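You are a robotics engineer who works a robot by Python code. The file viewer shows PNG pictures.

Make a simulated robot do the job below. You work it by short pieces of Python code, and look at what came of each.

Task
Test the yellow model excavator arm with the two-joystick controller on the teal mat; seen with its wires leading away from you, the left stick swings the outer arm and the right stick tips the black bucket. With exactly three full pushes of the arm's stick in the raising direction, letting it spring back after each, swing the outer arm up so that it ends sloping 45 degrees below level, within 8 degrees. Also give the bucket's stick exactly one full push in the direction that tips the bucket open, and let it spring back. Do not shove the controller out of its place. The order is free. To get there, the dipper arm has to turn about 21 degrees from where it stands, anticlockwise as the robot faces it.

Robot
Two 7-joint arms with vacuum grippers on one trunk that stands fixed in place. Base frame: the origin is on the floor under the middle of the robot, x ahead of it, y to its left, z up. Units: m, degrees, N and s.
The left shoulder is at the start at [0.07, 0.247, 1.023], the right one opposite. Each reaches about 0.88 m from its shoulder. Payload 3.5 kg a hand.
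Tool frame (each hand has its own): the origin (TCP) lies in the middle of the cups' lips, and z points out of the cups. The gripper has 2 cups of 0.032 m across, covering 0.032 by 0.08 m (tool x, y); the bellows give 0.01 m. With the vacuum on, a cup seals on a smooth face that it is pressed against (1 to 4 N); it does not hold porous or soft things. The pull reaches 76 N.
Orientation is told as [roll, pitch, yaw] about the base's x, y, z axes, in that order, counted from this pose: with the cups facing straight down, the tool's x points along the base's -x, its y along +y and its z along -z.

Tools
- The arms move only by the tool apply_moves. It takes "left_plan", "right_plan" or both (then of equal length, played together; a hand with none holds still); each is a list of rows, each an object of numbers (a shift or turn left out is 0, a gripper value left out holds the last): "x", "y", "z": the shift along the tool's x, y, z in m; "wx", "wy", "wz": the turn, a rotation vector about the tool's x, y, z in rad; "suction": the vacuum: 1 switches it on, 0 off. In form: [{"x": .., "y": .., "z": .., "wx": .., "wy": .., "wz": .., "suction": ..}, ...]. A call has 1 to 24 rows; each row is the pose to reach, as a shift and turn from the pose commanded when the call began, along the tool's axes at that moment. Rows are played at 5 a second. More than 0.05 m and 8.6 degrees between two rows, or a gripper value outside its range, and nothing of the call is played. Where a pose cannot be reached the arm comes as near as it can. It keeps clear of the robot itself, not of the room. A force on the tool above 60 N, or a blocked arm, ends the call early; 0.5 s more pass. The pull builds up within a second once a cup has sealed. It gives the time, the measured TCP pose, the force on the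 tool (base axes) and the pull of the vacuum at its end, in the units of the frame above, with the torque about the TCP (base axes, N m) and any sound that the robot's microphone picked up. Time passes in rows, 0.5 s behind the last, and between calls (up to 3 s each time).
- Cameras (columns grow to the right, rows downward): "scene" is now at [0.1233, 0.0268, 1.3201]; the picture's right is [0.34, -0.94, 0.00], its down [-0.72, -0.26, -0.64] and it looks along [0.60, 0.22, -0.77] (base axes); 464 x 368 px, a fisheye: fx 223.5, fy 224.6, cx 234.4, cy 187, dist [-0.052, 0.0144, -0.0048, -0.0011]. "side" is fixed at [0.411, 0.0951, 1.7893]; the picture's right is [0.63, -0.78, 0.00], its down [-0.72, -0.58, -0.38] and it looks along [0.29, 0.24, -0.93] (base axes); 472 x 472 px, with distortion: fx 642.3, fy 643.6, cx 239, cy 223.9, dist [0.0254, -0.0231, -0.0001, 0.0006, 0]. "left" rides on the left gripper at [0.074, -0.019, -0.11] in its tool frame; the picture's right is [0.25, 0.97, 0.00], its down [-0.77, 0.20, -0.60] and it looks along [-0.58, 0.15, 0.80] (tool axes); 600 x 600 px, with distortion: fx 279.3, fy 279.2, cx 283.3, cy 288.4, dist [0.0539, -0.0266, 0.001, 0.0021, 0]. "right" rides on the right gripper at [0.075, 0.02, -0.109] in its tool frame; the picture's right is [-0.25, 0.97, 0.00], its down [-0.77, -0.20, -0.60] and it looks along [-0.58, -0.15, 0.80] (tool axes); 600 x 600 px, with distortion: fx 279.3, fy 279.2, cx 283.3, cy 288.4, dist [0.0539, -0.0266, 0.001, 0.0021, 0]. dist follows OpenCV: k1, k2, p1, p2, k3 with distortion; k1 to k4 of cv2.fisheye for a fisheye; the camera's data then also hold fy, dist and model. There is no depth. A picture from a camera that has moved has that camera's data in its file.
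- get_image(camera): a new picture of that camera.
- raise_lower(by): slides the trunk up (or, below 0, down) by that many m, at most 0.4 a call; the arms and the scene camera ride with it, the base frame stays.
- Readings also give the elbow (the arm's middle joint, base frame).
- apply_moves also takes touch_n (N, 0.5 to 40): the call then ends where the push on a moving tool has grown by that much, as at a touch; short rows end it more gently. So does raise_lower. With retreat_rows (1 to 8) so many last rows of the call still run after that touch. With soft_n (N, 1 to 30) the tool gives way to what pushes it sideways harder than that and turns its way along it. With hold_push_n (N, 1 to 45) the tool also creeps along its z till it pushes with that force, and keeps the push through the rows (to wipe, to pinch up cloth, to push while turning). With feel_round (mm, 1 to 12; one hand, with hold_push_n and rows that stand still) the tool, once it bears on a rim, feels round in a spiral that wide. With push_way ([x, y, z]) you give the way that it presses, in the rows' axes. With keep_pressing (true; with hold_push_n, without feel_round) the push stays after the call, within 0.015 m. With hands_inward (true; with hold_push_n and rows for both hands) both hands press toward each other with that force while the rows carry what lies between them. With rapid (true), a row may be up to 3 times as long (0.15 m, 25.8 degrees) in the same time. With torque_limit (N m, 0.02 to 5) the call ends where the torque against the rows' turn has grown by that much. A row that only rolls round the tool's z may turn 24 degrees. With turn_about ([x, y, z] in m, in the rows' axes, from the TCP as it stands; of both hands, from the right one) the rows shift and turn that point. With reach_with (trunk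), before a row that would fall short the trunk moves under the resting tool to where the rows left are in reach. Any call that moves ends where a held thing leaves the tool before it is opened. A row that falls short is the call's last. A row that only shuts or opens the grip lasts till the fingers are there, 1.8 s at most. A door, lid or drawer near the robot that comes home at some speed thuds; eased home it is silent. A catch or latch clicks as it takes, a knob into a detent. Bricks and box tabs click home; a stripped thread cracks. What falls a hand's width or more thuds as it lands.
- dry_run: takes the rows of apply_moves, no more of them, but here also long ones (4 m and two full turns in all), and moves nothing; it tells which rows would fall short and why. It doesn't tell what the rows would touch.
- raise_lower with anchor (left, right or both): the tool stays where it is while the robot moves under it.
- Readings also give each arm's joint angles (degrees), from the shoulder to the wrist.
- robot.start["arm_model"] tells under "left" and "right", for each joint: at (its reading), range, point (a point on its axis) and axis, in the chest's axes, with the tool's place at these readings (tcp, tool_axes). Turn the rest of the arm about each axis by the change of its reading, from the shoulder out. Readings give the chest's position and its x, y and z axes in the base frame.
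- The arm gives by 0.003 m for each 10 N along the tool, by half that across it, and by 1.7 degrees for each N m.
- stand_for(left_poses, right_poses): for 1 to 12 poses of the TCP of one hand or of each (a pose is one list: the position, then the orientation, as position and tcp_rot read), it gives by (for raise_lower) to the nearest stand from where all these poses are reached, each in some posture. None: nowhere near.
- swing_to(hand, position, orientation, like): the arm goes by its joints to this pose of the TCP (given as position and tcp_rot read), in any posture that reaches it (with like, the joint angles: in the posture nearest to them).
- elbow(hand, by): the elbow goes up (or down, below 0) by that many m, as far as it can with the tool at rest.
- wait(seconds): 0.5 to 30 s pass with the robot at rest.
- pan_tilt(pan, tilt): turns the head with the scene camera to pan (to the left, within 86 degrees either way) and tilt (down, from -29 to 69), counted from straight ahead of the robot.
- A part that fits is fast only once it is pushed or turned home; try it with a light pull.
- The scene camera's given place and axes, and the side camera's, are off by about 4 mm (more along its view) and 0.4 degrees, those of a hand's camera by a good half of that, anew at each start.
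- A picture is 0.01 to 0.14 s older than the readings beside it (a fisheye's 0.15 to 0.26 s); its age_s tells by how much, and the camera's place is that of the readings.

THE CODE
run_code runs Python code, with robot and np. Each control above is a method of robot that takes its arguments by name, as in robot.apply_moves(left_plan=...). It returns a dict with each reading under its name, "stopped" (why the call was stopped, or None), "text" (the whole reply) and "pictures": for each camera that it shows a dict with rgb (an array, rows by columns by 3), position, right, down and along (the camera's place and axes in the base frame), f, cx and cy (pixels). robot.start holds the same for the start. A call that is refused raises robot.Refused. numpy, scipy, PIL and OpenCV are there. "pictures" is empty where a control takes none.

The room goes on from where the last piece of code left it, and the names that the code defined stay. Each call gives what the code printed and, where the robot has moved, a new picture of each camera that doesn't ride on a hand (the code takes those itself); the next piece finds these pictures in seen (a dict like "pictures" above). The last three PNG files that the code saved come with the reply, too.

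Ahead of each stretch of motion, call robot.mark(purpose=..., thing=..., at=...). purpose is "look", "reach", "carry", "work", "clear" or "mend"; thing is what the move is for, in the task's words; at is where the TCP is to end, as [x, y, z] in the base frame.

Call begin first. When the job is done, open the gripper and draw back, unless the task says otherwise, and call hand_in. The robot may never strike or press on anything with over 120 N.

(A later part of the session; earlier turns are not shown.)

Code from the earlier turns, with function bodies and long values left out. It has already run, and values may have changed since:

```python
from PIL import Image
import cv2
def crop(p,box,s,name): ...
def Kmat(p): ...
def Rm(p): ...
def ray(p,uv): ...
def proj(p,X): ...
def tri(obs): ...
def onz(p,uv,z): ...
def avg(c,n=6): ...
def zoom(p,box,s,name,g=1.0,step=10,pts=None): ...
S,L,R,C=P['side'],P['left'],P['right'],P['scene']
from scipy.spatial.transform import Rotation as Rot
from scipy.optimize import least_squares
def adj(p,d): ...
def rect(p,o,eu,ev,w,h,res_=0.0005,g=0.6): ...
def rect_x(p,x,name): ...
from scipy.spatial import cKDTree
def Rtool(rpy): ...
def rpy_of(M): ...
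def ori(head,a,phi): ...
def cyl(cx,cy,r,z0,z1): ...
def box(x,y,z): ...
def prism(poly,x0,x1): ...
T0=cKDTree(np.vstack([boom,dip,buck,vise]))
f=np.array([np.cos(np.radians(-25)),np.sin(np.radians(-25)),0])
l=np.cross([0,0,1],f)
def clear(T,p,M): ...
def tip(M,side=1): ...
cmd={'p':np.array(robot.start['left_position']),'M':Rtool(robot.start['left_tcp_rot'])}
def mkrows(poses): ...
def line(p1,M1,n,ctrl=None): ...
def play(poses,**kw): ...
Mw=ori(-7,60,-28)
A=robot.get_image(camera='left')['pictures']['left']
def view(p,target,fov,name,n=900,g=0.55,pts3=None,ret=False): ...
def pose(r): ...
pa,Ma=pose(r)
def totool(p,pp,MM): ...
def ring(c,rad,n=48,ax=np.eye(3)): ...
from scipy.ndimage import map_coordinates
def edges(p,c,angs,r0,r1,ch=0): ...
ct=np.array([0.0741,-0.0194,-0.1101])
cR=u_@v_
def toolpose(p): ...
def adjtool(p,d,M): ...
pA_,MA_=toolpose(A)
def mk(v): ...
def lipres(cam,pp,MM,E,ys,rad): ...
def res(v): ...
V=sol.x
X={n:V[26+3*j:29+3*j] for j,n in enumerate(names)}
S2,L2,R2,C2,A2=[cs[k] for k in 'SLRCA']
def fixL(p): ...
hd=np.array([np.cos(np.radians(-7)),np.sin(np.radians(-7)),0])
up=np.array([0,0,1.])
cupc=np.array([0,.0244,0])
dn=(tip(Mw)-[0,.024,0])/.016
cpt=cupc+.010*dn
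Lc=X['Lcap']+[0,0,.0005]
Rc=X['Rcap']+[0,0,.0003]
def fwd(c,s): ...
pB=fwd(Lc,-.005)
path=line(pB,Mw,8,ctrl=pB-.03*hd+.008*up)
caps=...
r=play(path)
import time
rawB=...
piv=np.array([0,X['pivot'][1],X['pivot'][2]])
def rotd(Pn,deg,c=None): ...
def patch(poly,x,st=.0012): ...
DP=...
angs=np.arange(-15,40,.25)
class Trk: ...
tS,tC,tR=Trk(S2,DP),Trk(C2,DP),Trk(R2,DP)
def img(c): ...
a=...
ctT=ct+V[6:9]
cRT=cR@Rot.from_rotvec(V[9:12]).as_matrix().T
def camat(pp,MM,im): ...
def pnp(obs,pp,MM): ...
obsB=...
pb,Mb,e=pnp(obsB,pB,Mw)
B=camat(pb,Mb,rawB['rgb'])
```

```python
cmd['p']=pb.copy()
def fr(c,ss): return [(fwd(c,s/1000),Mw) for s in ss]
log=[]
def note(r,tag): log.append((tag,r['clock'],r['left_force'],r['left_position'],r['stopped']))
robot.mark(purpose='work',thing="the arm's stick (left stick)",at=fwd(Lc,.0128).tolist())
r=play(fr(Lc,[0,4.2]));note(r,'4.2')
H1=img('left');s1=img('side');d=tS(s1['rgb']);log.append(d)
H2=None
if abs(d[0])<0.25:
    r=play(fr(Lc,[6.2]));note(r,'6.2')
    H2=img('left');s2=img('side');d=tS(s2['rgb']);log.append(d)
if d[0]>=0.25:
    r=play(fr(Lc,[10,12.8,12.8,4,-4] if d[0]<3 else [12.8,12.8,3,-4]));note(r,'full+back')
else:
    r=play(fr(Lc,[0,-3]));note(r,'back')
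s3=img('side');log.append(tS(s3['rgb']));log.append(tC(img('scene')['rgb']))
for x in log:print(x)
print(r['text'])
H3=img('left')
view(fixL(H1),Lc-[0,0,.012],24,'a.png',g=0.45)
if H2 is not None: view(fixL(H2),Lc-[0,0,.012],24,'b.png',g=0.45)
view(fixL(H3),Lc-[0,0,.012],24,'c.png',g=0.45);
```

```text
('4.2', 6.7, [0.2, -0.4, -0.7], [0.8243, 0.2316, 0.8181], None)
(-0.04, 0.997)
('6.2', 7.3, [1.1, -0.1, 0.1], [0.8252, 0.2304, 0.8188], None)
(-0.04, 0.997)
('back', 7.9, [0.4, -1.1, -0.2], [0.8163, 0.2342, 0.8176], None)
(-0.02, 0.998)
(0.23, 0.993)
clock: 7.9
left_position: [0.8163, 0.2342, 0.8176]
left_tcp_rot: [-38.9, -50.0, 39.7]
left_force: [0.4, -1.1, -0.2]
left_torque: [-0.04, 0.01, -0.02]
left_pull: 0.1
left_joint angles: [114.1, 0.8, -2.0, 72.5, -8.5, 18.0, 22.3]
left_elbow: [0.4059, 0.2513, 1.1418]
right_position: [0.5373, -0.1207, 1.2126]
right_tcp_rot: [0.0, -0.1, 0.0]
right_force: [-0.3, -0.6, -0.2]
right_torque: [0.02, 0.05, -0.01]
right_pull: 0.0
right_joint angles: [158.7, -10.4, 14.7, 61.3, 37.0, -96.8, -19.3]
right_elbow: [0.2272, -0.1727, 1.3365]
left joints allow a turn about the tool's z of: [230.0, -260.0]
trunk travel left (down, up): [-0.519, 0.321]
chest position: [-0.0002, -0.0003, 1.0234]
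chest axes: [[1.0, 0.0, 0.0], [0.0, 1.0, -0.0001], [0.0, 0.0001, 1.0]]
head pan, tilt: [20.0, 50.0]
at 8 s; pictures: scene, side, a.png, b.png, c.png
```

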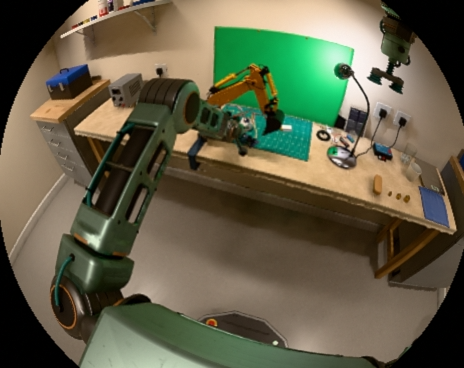

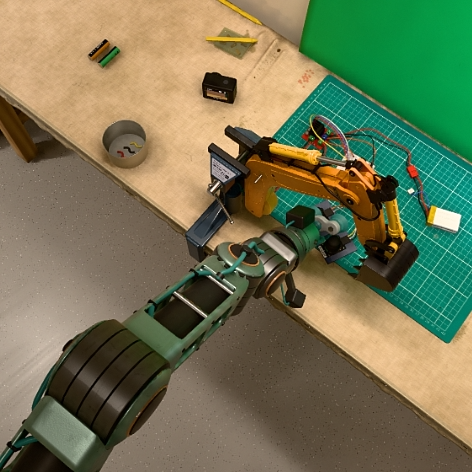

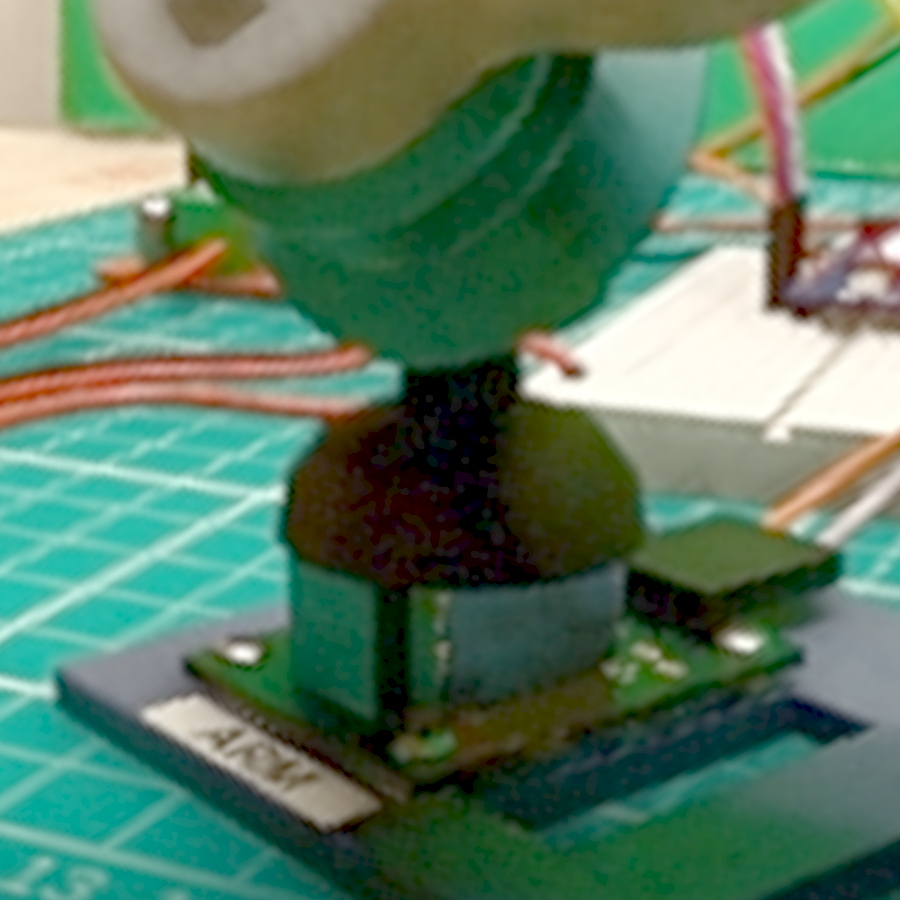

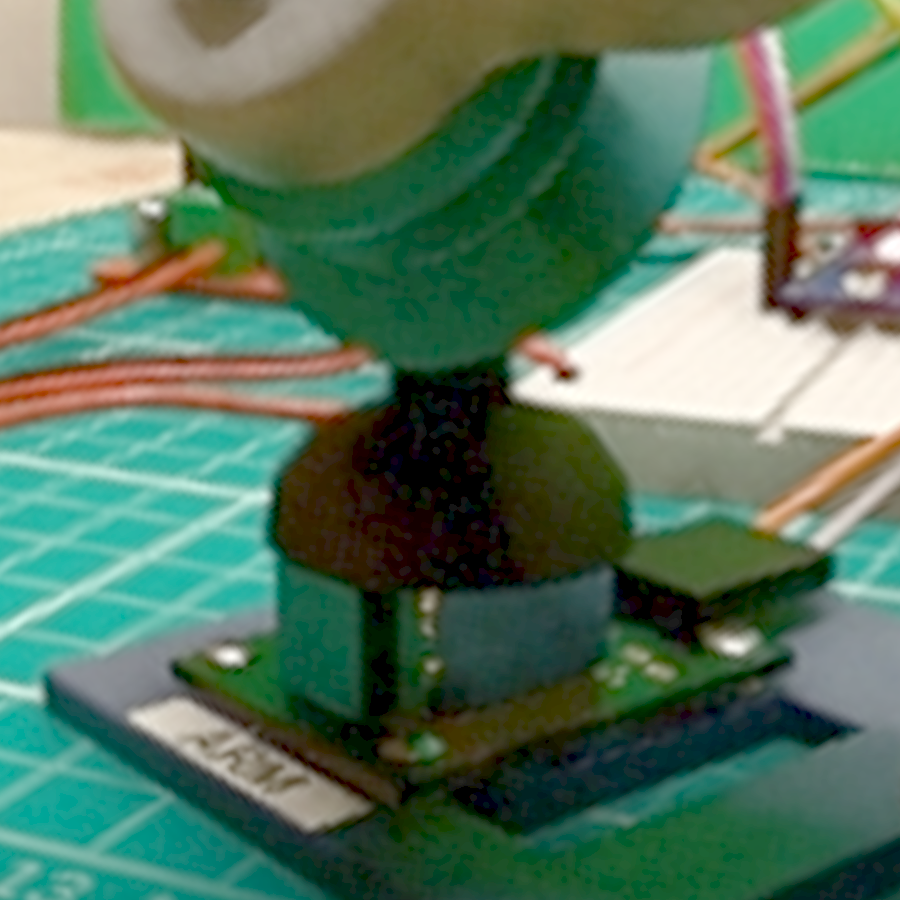

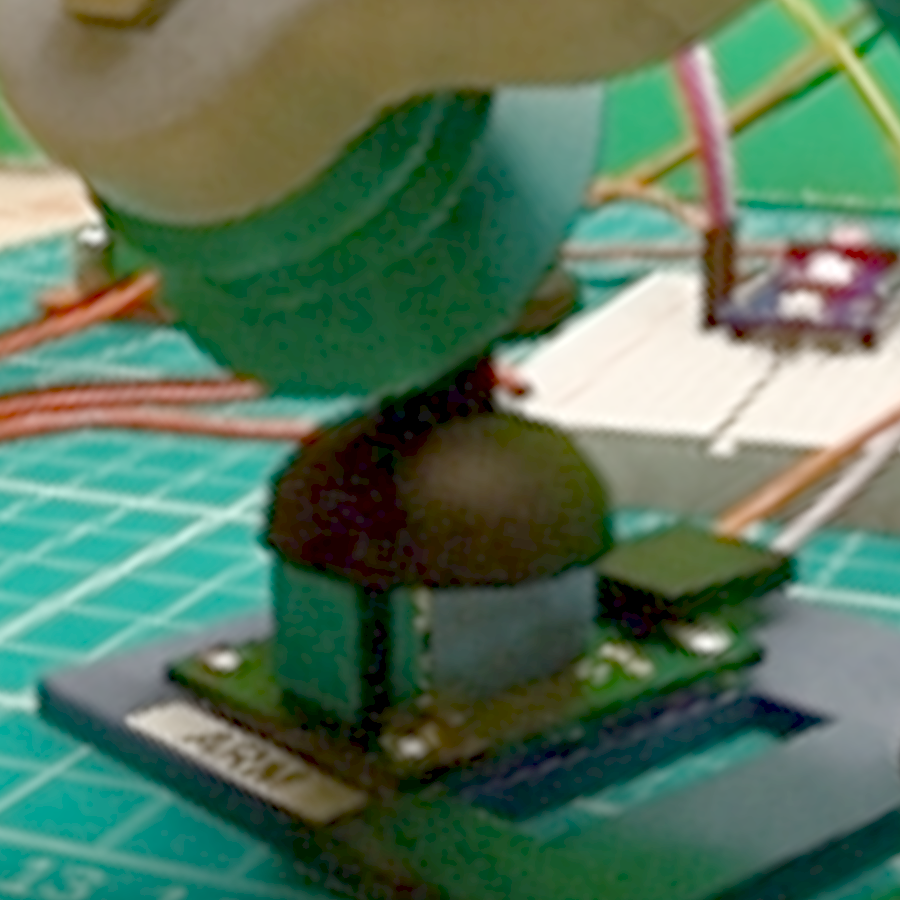

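```python
def track(im,pp,MM,ref=None,keys=None):
    ref=ref or B;keys=keys or list(obsB)
    q=camat(pp,MM,im);a=np.array([obsB[k] for k in keys],np.float32);g=proj(q,[X[k] for k in keys]).astype(np.float32)
    gr=lambda x:((cv2.cvtColor(x,cv2.COLOR_RGB2GRAY)/255.)**.6*255).astype(np.uint8)
    n,st,_=cv2.calcOpticalFlowPyrLK(gr(ref['rgb']),gr(im),a,g.copy(),winSize=(15,15),maxLevel=1,flags=cv2.OPTFLOW_USE_INITIAL_FLOW)
    ob={k:tuple(u) for k,u,s in zip(keys,n,st) if s}
    for it in range(4):
        p,M,e=pnp(ob,pp,MM);q=camat(p,M,im);er={k:np.linalg.norm(proj(q,X[k])[0]-ob[k]) for k in ob};w=max(er,key=er.get)
        if er[w]<1.3:break
        del ob[w]
    return p,M,q,(len(ob),round(e,1))
ims=[]
for H,s in[(rawB,-5),(H1,4.2),(H2,6.2),(H3,-3)]:
    p,M,q,e=track(H['rgb'],*toolpose(H));dd=p-fwd(Lc,0)
    rim=(ring(Lc,.0097)-p)@M-cupc
    print(s,'along,left,up',(np.array([dd@f,dd@l,dd[2]])*1000).round(1),e,'deepest rim in cup frame',(rim[rim[:,2].argmin()]*1000).round(1),H['age_s'])
    ims.append(view(q,Lc-[0,0,.012],20,None,n=500,g=0.4,pts3=np.vstack([ring(Lc,.0097),ring(Lc-[0,0,.0175],.0122),ring(Lc-[0,0,.007],.004,16)]))['im'])
def sheet(ims,name,nc=2):
    w,h=ims[0].size;o=Image.new('RGB',(w*nc,h*((len(ims)+nc-1)//nc)))
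    for i,m in enumerate(ims):o.paste(m,(i%nc*w,i//nc*h))
    o.save(name)
sheet(ims,'a.png')
zoom(s2,(290,190,370,270),12,'b.png',0.6)
```

```text
-5 along,left,up [-4.3 -1.3  0.2] (11, np.float64(1.0)) deepest rim in cup frame [7.2 3.8 3.8] 0.084
4.2 along,left,up [3.6 0.  1.6] (10, np.float64(1.3)) deepest rim in cup frame [11.2  7.2 -2.4] 0.102
6.2 along,left,up [ 4.9 -0.2  1.4] (9, np.float64(1.5)) deepest rim in cup frame [11.3  7.9 -3.5] 0.103
-3 along,left,up [-3.8 -0.8  1.1] (11, np.float64(1.1)) deepest rim in cup frame [8.3 4.  3.6] 0.087
at 8 s; pictures: a.png, b.png
```

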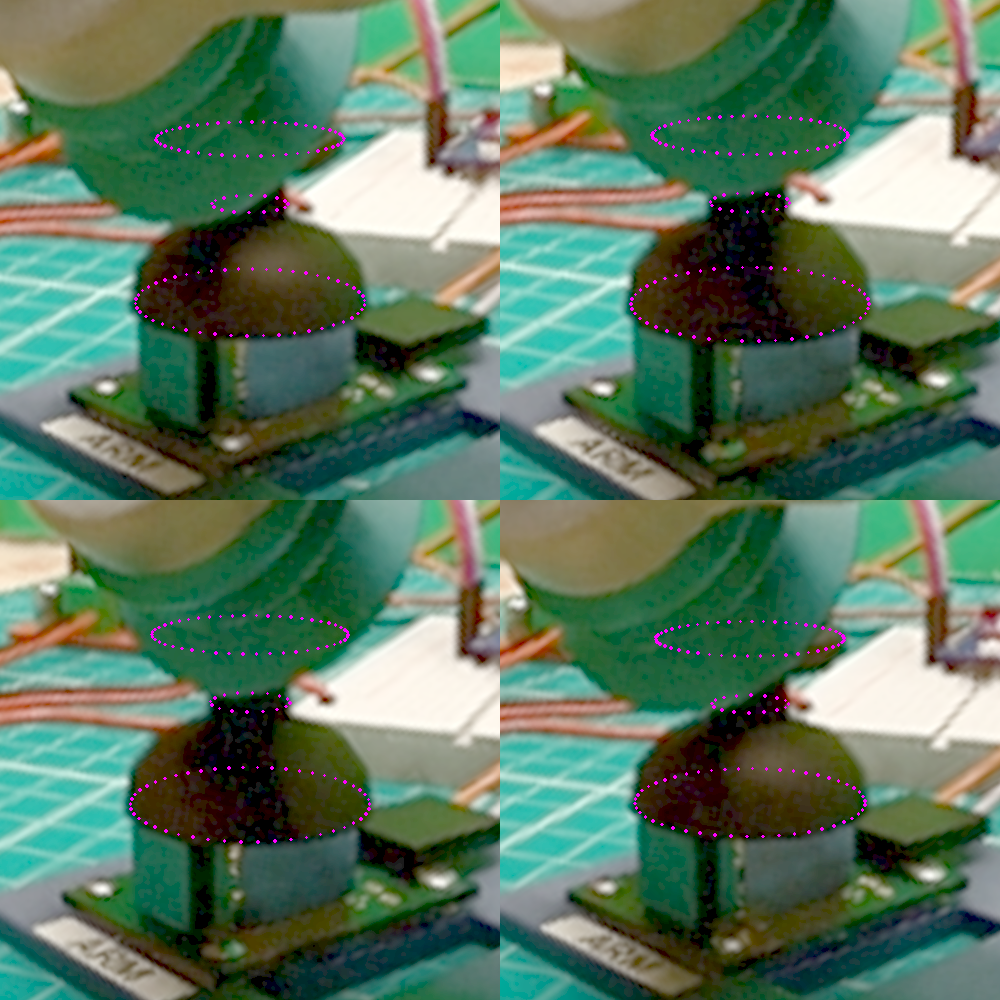

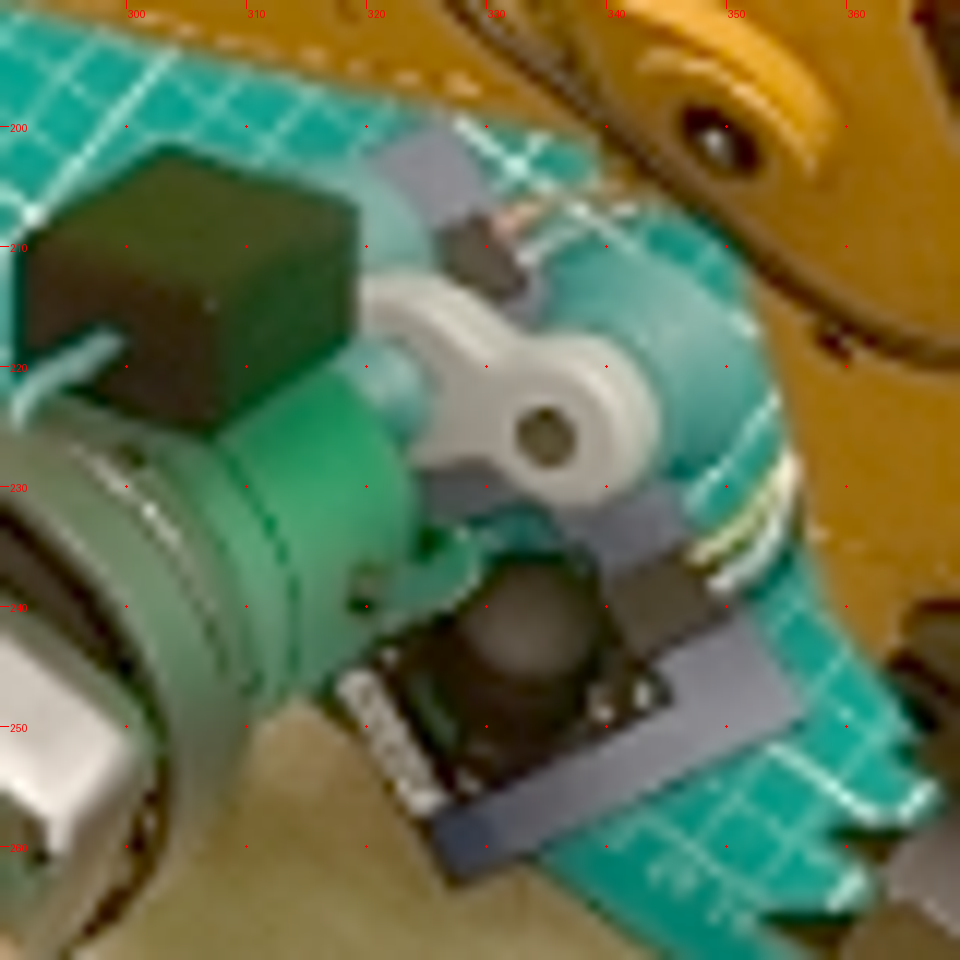

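```python
ims=[]
for H in[rawB,H1,H2,H3]:
    zoom(H,(285,235,385,345),4.5,'t.png',0.5);ims.append(Image.open('t.png').copy())
sheet(ims,'a.png')
import os;os.remove('t.png')
p,M,q,e=track(H2['rgb'],*toolpose(H2))
for nm,pp in[('rim',ring(Lc,.0097,24)),('top6',ring(Lc+[0,0,.0012],.006,12)),('top',[Lc+[0,0,.002]])]:
    c=(np.array(pp)-p)@M-cupc
    print(nm,[(round(np.hypot(a[0],a[1])*1000,1).item(),round(a[2]*1000,1).item()) for a in c if a[2]<.005])
```

```text
rim [(14.7, 3.9), (15.0, 1.8), (15.0, -0.1), (14.7, -1.7), (14.3, -2.8), (13.9, -3.4), (13.6, -3.4), (13.4, -2.9), (13.3, -1.8), (13.2, -0.3), (12.9, 1.6), (12.4, 3.8)]
top6 [(11.1, 3.7), (11.5, 1.2), (11.3, -0.5), (10.8, -0.8), (10.3, 0.2), (9.7, 2.3), (8.6, 5.0)]
top [(7.3, 3.9)]
at 8 s; pictures: a.png
```

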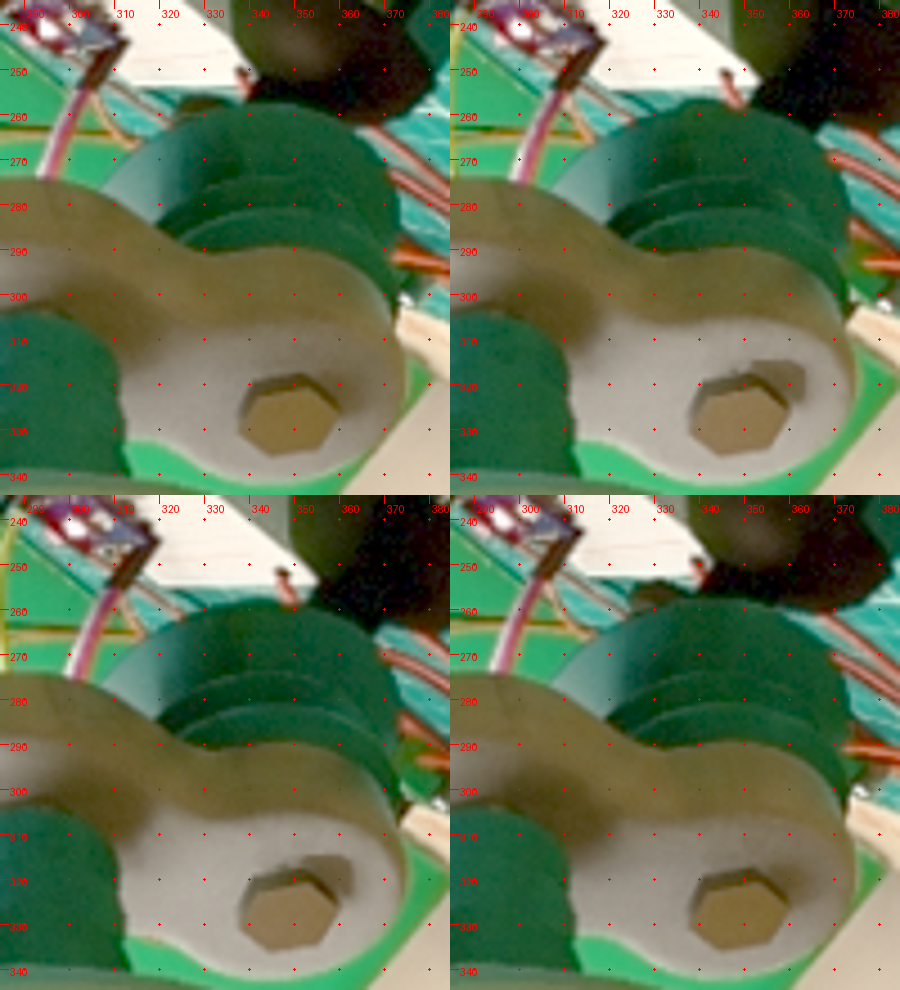

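```python
def fwd(c,s): return c-.0097*hd+s*f-.0027*up-Mw@cpt
def fr(c,ss): return [(fwd(c,s/1000),Mw) for s in ss]
log=[];HS=[]
robot.mark(purpose='work',thing="the arm's stick (left stick)",at=fwd(Lc,.016).tolist())
for seq in([-1.5,2,5.5],[8],[10.5]):
    r=play(fr(Lc,seq));note(r,seq[-1]);s=seq[-1]
    HS.append((img('left'),s));s1=img('side');d=tS(s1['rgb']);log.append(d)
    if abs(d[0])>=0.25 or np.linalg.norm(r['left_force'])>4:break
if d[0]>=0.25:
    r=play(fr(Lc,[s+6,s+9,s+9,5,-4] if d[0]<3 else [s+9,s+9,4,-4]));note(r,'full+back')
else:
    r=play(fr(Lc,[1,-4]));note(r,'back')
s3=img('side');log.append(tS(s3['rgb']));log.append(tC(img('scene')['rgb']))
HS.append((img('left'),-4))
for x in log:print(x)
def analyse(HS,c,name='a.png'):
    ims=[]
    for H,s in HS:
        p,M,q,e=track(H['rgb'],*toolpose(H));dd=p-fwd(c,0)
        rim=(ring(c,.0097)-p)@M-cupc
        print(s,'along,left,up',(np.array([dd@f,dd@l,dd[2]])*1000).round(1),e,'deepest rim in cup frame',(rim[rim[:,2].argmin()]*1000).round(1),H['age_s'])
        ims.append(view(q,c-[0,0,.008],24,None,n=500,g=0.4,pts3=np.vstack([ring(c,.0097),ring(c-[0,0,.0175],.0122),ring(c-[0,0,.007],.004,16),ring(cupc,.0166)@M.T+p]))['im'])
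    sheet(ims,name)
analyse(HS,Lc)
```

```text
(5.5, 8.8, [0.2, -0.2, 0.2], [0.8245, 0.2299, 0.8121], None)
(-0.03, 0.997)
(8, 9.4, [0.6, 0.0, -0.8], [0.8262, 0.2298, 0.8135], None)
(-0.04, 0.996)
(10.5, 9.9, [-0.1, -0.3, -1.0], [0.8281, 0.2304, 0.8138], None)
(-0.08, 0.991)
('back', 10.8, [-0.5, -0.7, -1.0], [0.8166, 0.2358, 0.8142], None)
(0.06, 0.997)
(0.23, 0.991)
5.5 along,left,up [ 3.9 -0.8  0.3] (9, np.float64(1.1)) deepest rim in cup frame [ 7.7  6.3 -4.3] 0.088
8 along,left,up [ 6.7 -0.4  0. ] (10, np.float64(1.4)) deepest rim in cup frame [ 8.4  7.3 -6.9] 0.089
10.5 along,left,up [ 8.8 -0.8 -0.1] (11, np.float64(1.5)) deepest rim in cup frame [ 8.7  8.5 -8.5] 0.09
-4 along,left,up [-4.7 -0.1  0.3] (11, np.float64(1.2)) deepest rim in cup frame [5.7 1.5 2.6] 0.074
at 11 s; pictures: scene, side, a.png
```

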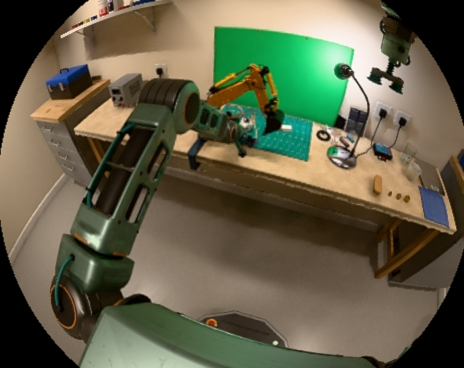

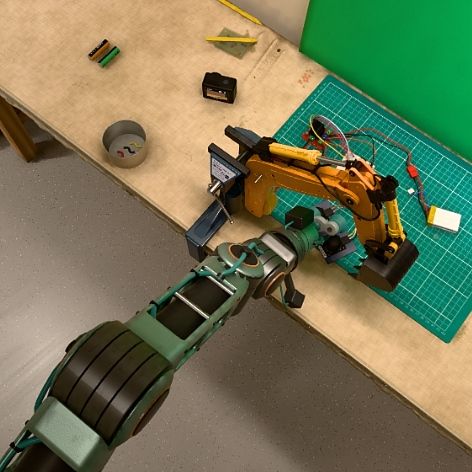

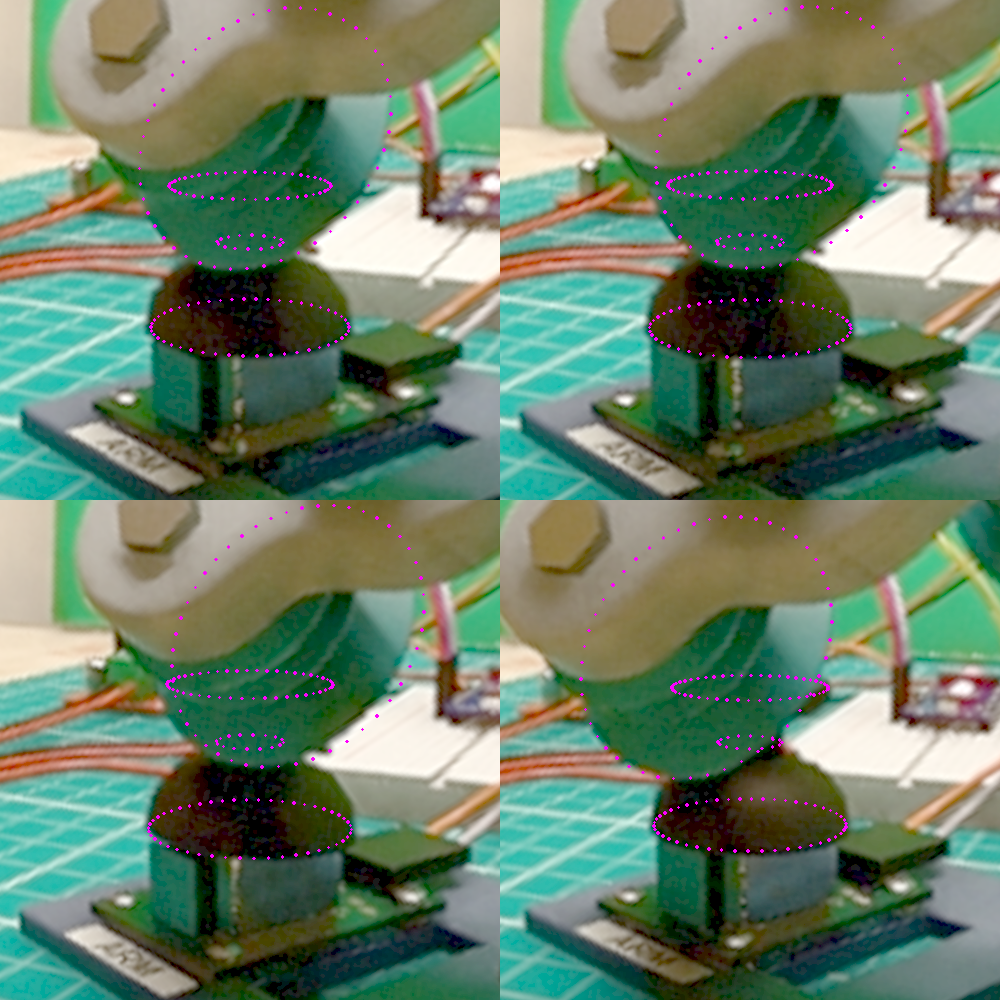

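```python
CT=camat(np.zeros(3),np.eye(3),None)
# bar points (top face of the cross bar), for bellows travel
uvs=np.array([(u,v) for u in np.arange(196,266,1.) for v in np.arange(285,328,1.)]+[(u,v) for u in np.arange(318,378,1.) for v in np.arange(312,345,1.)])
BP=np.array([onz(CT,u,-.0245) for u in uvs])
ds=np.arange(-1,11.5,.1)
BUV=np.array([proj(CT,BP-[0,0,x/1000]) for x in ds]).astype(np.float32)
def gm(im):
    a=cv2.GaussianBlur(np.sqrt(im.astype(np.float32)),(0,0),.8);return np.sqrt((cv2.Sobel(a,-1,1,0)**2+cv2.Sobel(a,-1,0,1)**2).sum(2))
def bs(im):
    a=cv2.remap(np.sqrt(gm(im)),BUV[...,0],BUV[...,1],cv2.INTER_LINEAR);a-=a.mean(1,keepdims=True);return a/np.linalg.norm(a,axis=1,keepdims=True)
bref=bs(rawB['rgb'])[10]+bs(L['rgb'])[10]+bs(A['rgb'])[10]
def bell(im): c=bs(im)@bref/np.linalg.norm(bref);return round(float(ds[c.argmax()]),1),round(float(c.max()),2)
print([bell(H['rgb']) for H in[L,A,rawB,H1,H2,H3]+[h for h,s in HS]])
ims=[]
for H in[HS[3][0],HS[0][0],HS[1][0],HS[2][0]]:
    p,M,q,e=track(H['rgb'],*toolpose(H))
    ims.append(view(q,Lc-[0,0,.016],15,None,n=520,g=0.35,pts3=np.vstack([ring(Lc-[0,0,.0175],.0122,24)]+[X[k] for k in['sLnr','sLnl','sLfr']]))['im'])
sheet(ims,'a.png')
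zoom(HS[2][0],(190,170,450,380),4,'b.png',0.5)
zoom(s1,(290,190,370,270),12,'c.png',0.6)
```

```text
[(-0.1, 0.82), (-0.0, 0.93), (-0.0, 0.93), (-0.0, 0.89), (-0.1, 0.88), (0.1, 0.93), (-0.0, 0.88), (-0.2, 0.83), (-0.4, 0.7), (0.1, 0.91)]
at 11 s; pictures: a.png, b.png, c.png
```

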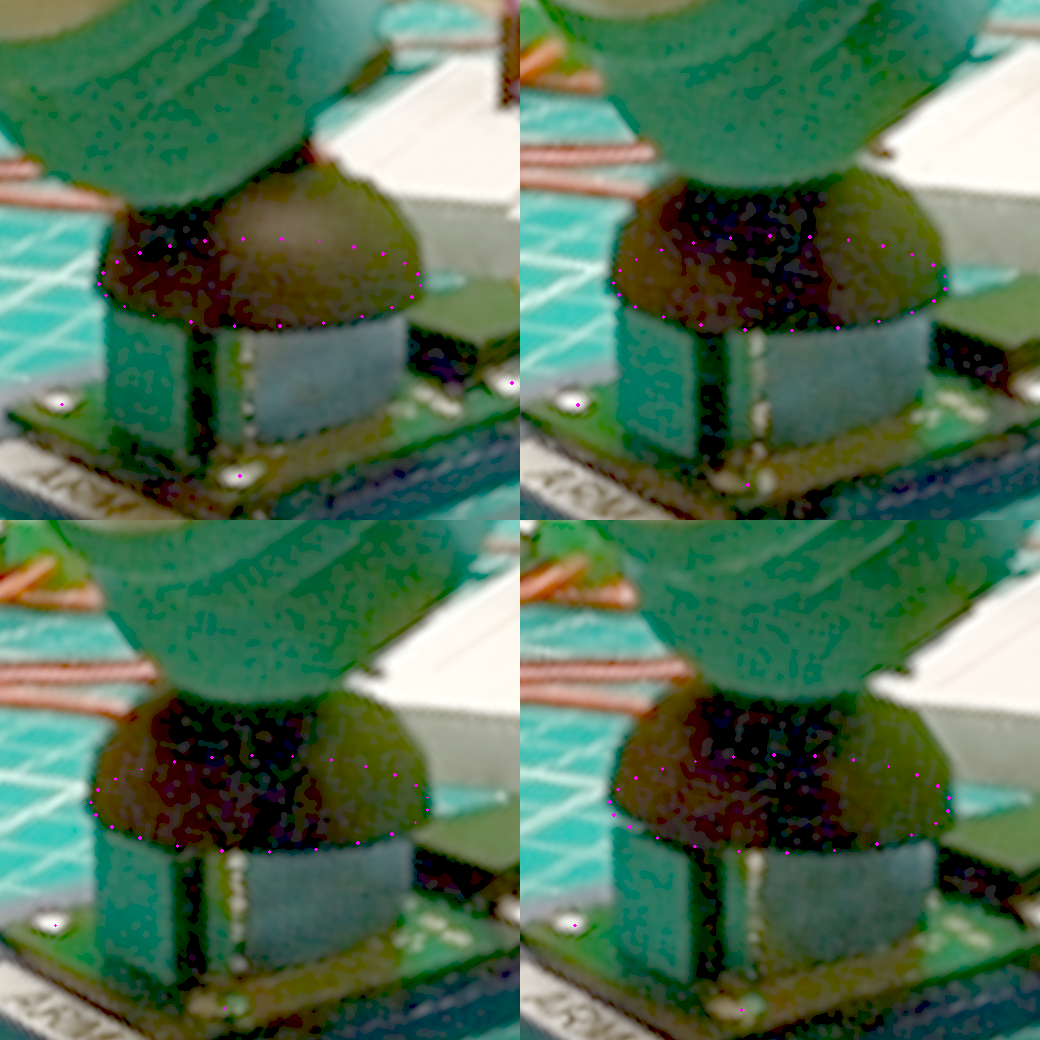

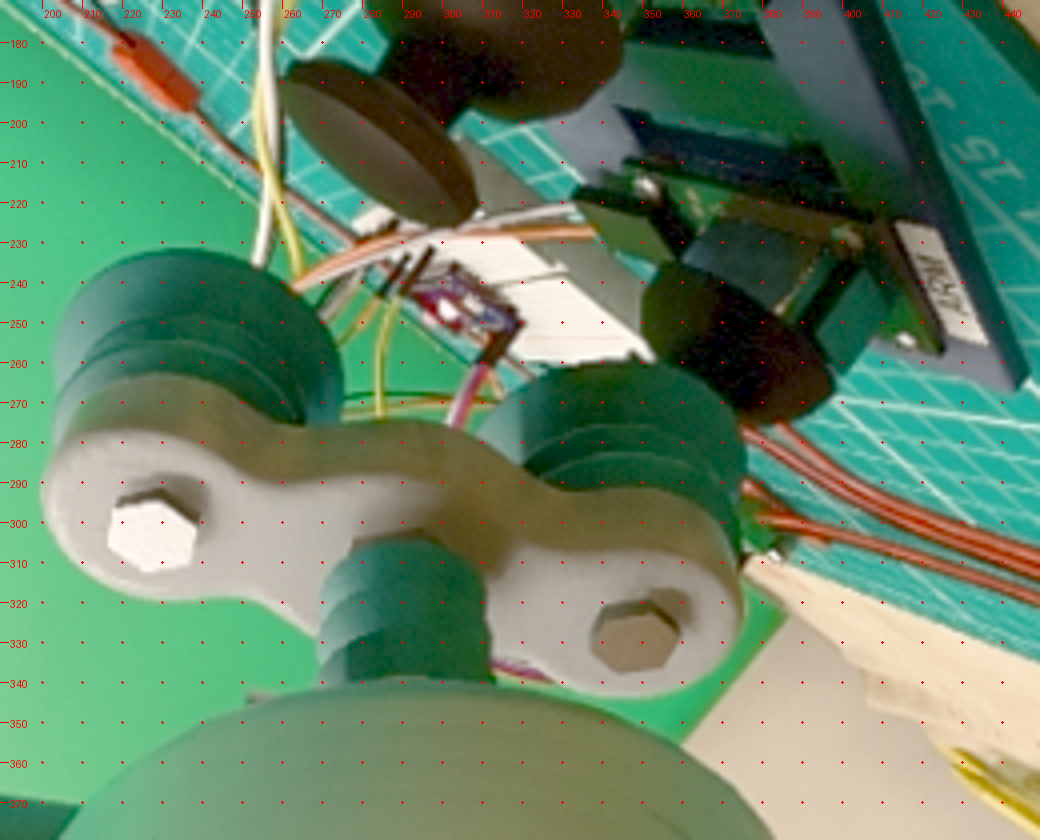

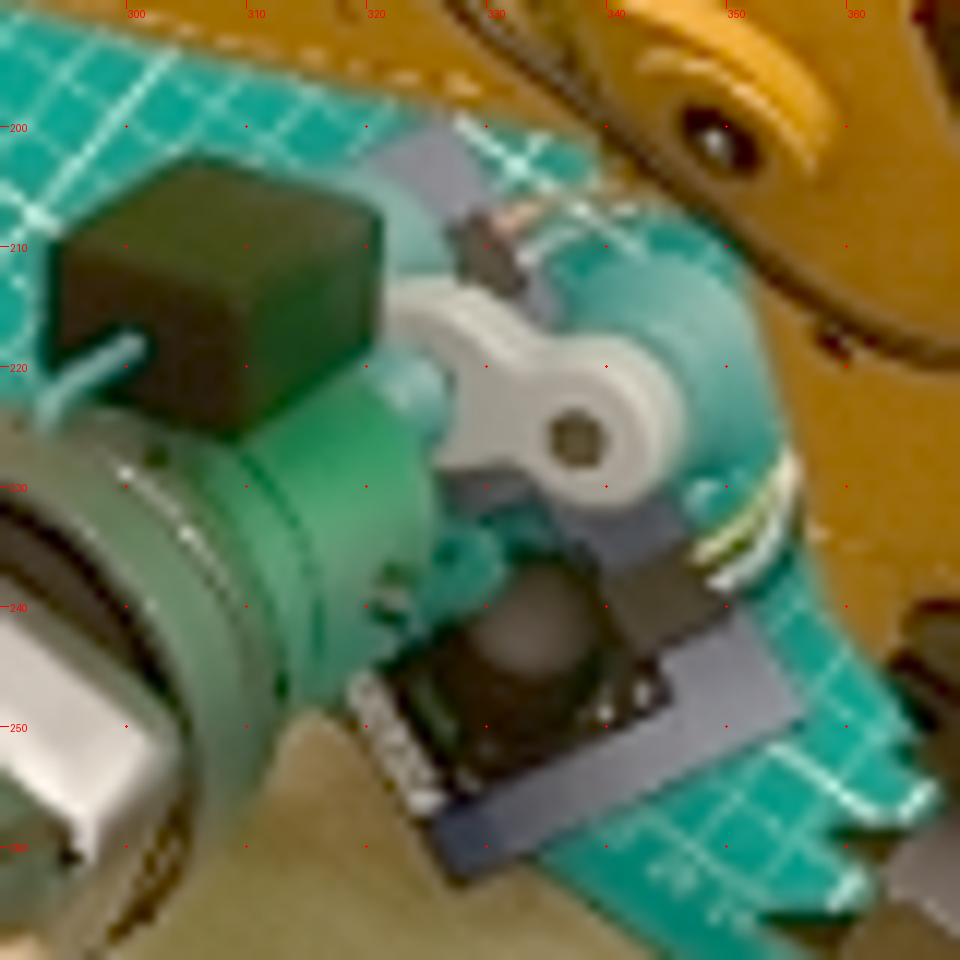

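```python
def dome_edge(q,c,rad=.0123,azs=np.arange(-70,71,10)):
    a=cv2.GaussianBlur(np.sqrt(q['rgb'][...,1].astype(np.float32)),(0,0),.7)
    v=q['position']-c;a0=np.arctan2(v[1],v[0]);o=[]
    for t in a0+np.radians(azs):
        zz=np.arange(-.012,-.024,-.0001);e=np.array([np.cos(t),np.sin(t),0])
        W=c+rad*e+zz[:,None]*up;uv=proj(q,W);s=map_coordinates(a,[uv[:,1],uv[:,0]],order=3);g=np.gradient(s);i=g.argmax()
        o.append((rad*e@f,rad*e@l,zz[i],g[i]))
    o=np.array(o)
    s=least_squares(lambda v:(v[0]-v[1]*o[:,0]-v[2]*o[:,1]-o[:,2])*1e3/.15,[-.0175,0,0],loss='cauchy',x_scale=[.001,.1,.1])
    s2=least_squares(lambda v:(-.0174-v[0]*o[:,0]-v[1]*o[:,1]-o[:,2])*1e3/.15,[0,0],loss='cauchy')
    return (round(s.x[0]*1000,1),np.degrees(np.arctan(s.x[1:])).round(1),np.degrees(np.arctan(s2.x)).round(1))
for H in[rawB,H1,H2,H3]+[h for h,s in HS]:
    p,M,q,e=track(H['rgb'],*toolpose(H))
    g0=gm(rawB['rgb']);g1=gm(H['rgb']);o=[]
    for (u,v) in[(228,303),(348,327)]:
        m=cv2.matchTemplate(cv2.resize(np.sqrt(g1[v-22:v+22,u-32:u+32]),None,fx=5,fy=5,interpolation=cv2.INTER_CUBIC),cv2.resize(np.sqrt(g0[v-16:v+16,u-26:u+26]),None,fx=5,fy=5,interpolation=cv2.INTER_CUBIC),cv2.TM_CCOEFF_NORMED)
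        j=np.unravel_index(m.argmax(),m.shape);o.append(((j[1]-30)/5,(j[0]-30)/5))
    print(dome_edge(q,Lc),dome_edge(q,Rc)[2],np.array(o).tolist())
for y in(-.0244,.0244): print(proj(CT,[0,y,-.027]),proj(CT,[0,y,-.028])-proj(CT,[0,y,-.027]))
```

```text
(np.float64(-18.0), array([0.1, 0.2]), array([-2.7, -1.6])) [-4.7 -1.2] [[0.0, 0.0], [0.0, 0.0]]
(np.float64(-18.4), array([1.4, 2.1]), array([-2.8, -1.1])) [-4.8 -0.8] [[0.0, 0.0], [-0.2, -0.2]]
(np.float64(-18.5), array([2. , 2.4]), array([-2.5, -1.4])) [-4.3 -1.9] [[0.0, -0.2], [-0.4, -0.2]]
(np.float64(-17.7), array([-0.3, -0.7]), array([-1.9, -2. ])) [-5.  -1.5] [[0.0, 0.0], [0.0, 0.0]]
(np.float64(-17.8), array([0.3, 0.2]), array([-1.2, -1.4])) [-4.6 -0.9] [[0.0, 0.0], [-0.4, -0.2]]
(np.float64(-18.4), array([3. , 2.6]), array([-1.4, -1.2])) [-4.6 -1.1] [[-0.2, -0.6], [-0.4, 0.6]]
(np.float64(-18.0), array([ 5.6, -0.1]), array([ 3.1, -2.8])) [-4.8 -1. ] [[-0.4, -1.4], [-0.6, 1.8]]
(np.float64(-18.1), array([ 1. , -0.2]), array([-2.2, -2.3])) [-4.4 -1.2] [[0.0, 0.4], [0.0, -0.4]]
[[228.85602058 303.17233304]] [[-0.41583305  1.70587916]]
[[348.11535563 326.54037383]] [[0.46135855 1.76842477]]
at 11 s; pictures: none, as the robot has not moved
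```

```python
nz=Mw[:,2]
def fw(c,u,pen=None):
    # u: travel of the cap's rim (mm); pen: depth along the tool past the lip plane (mm)
    if pen is None: pen=7+0.6*u
    rise=np.interp(u,[0,2,4,7,11,14],[0,.8,1.4,2,2,1.7])
    return c-.0097*hd+(u*f+rise*up+pen*nz)/1000-Mw@(cupc+.0092*dn)
def fq(c,us): return [(fw(c,*u) if isinstance(u,tuple) else fw(c,u),Mw) for u in us]
print(cmd['p'],fw(Lc,0,0),fw(Lc,0),fw(Lc,12.5),clear(T0,fw(Lc,12.5),Mw))
log=[];HS=[]
robot.mark(purpose='work',thing="the arm's stick (left stick)",at=fw(Lc,12.5).tolist())
for seq in([(0,1),0,4.5],[7]):
    r=play(fq(Lc,seq));note(r,seq[-1]);s=seq[-1]
    HS.append((img('left'),s));s1=img('side');d=tS(s1['rgb']);log.append(d)
    if abs(d[0])>=0.25 or np.linalg.norm(r['left_force'])>4:break
if 0.25<=d[0]<1.2:
    r=play(fq(Lc,[10,12.5]));note(r,'full');HS.append((img('left'),12.5))
    r=play(fq(Lc,[3,(0,2)]));note(r,'back')
elif d[0]>=1.2:
    r=play(fq(Lc,[10,12.5,12.5,3,(0,2)] if d[0]<3 else [12.5,12.5,2,(0,2)]));note(r,'full+back')
else:
    r=play(fq(Lc,[0,(0,2)]));note(r,'back')
s3=img('side');log.append(tS(s3['rgb']));log.append(tC(img('scene')['rgb']))
HS.append((img('left'),-4))
for x in log:print(x)
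def bolts(H):
    g0=gm(rawB['rgb']);g1=gm(H['rgb']);o=[]
    for (u,v) in[(228,303),(348,327)]:
        m=cv2.matchTemplate(cv2.resize(np.sqrt(g1[v-32:v+32,u-36:u+36]),None,fx=5,fy=5,interpolation=cv2.INTER_CUBIC),cv2.resize(np.sqrt(g0[v-14:v+14,u-18:u+18]),None,fx=5,fy=5,interpolation=cv2.INTER_CUBIC),cv2.TM_CCOEFF_NORMED)
        j=np.unravel_index(m.argmax(),m.shape);o.append(((j[1]-90)/5,(j[0]-90)/5))
    return np.array(o).tolist()
def analyse(HS,c,name='a.png'):
    ims=[]
    for H,s in HS:
        p,M,q,e=track(H['rgb'],*toolpose(H));dd=p-fw(c,0)
        print(s,'along,left,up',(np.array([dd@f,dd@l,dd[2]])*1000).round(1),e,dome_edge(q,c),bolts(H))
        ims.append(view(q,c-[0,0,.01],26,None,n=500,g=0.4,pts3=np.vstack([ring(c-[0,0,.0175],.0122,24),ring(cupc,.0166,24)@M.T+p]))['im'])
    sheet(ims,name)
analyse(HS,Lc)
```

```text
[0.81771547 0.2342127  0.81424376] [0.82094368 0.23257097 0.81625094] [0.82696068 0.23183218 0.81275094] [0.8447363  0.22575789 0.81085094] {'cups': 48, 'body': 28, 'cam': 46, 'wrist': 42}
(4.5, 11.7, [-0.3, -0.4, 0.7], [0.8324, 0.2312, 0.812], None)
(-0.0, 0.985)
(7, 12.3, [0.5, -0.2, -0.9], [0.8357, 0.2286, 0.8107], None)
(0.5, 0.961)
('full', 13.1, [0.0, -0.2, 0.9], [0.8432, 0.2277, 0.8101], None)
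('back', 14.0, [0.2, 0.3, 0.0], [0.8209, 0.2331, 0.8154], None)
(1.81, 0.947)
(1.54, 0.977)
4.5 along,left,up [5.8 0.1 0.2] (10, np.float64(1.3)) (np.float64(-17.8), array([ 5.2, -1.6]), array([ 3.4, -3.5])) [[-0.6, -2.4], [-0.6, 2.0]]
7 along,left,up [ 8.9 -0.1  0.2] (8, np.float64(1.4)) (np.float64(-19.2), array([8.1, 6.5]), array([ 7.1, -2.1])) [[-1.2, -3.8], [-1.0, 4.6]]
12.5 along,left,up [13.3  1.2 -1.8] (7, np.float64(5.5)) (np.float64(-17.8), array([ 9.4, -2.1]), array([ 8.2, -4.2])) [[-1.8, -5.0], [-1.2, 7.6]]
-4 along,left,up [-12.2  -4.3   4.1] (7, np.float64(3.2)) (np.float64(-17.7), array([ 2. , -0.5]), array([ 0.7, -1.5])) [[0.6, 1.8], [0.2, -1.8]]
at 14 s; pictures: scene, side, a.png
```

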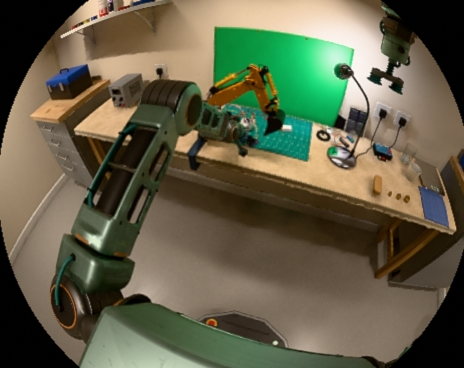

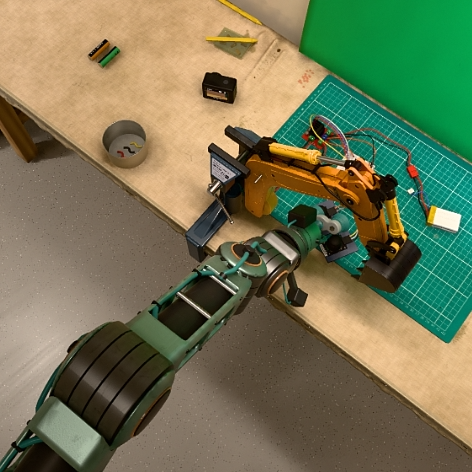

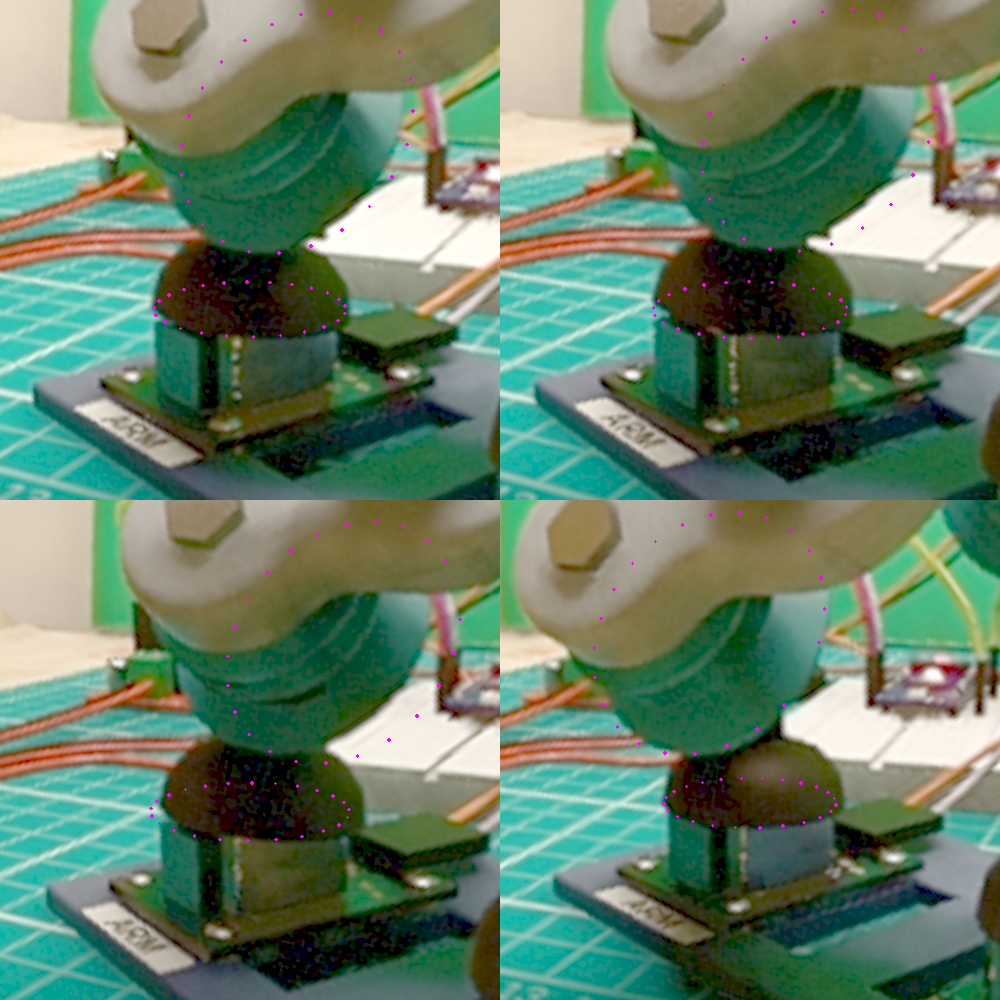

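```python
sn=img('side');Hn=img('left')
ims=[]
for p in[S,s1,s3,sn]:
    zoom(p,(285,185,375,275),5.5,'t.png',0.6,pts=proj(S2,[X[k] for k in X if k.startswith('plate') or 'cap' in k]));ims.append(Image.open('t.png').copy())
os.remove('t.png');sheet(ims,'a.png')
ims=[]
for H in[HS[0][0],HS[1][0],HS[2][0],Hn]:
    ims.append(view(fixL(H),(Lc+Rc)/2-[0,0.01,.02],62,None,n=600,g=0.5,pts3=[X[k] for k in X if k[0] in'sLRw' or k.startswith('plate')])['im'])
sheet(ims,'b.png')
zoom(HS[2][0],(190,170,450,380),4,'c.png',0.5)
print(tS(sn['rgb']),tC(img('scene')['rgb']),tR(img('right')['rgb']),bolts(Hn))
```

```text
(1.81, 0.947) (1.53, 0.977) (1.53, 0.979) [[0.6, 2.0], [0.2, -1.8]]
at 14 s; pictures: a.png, b.png, c.png
```

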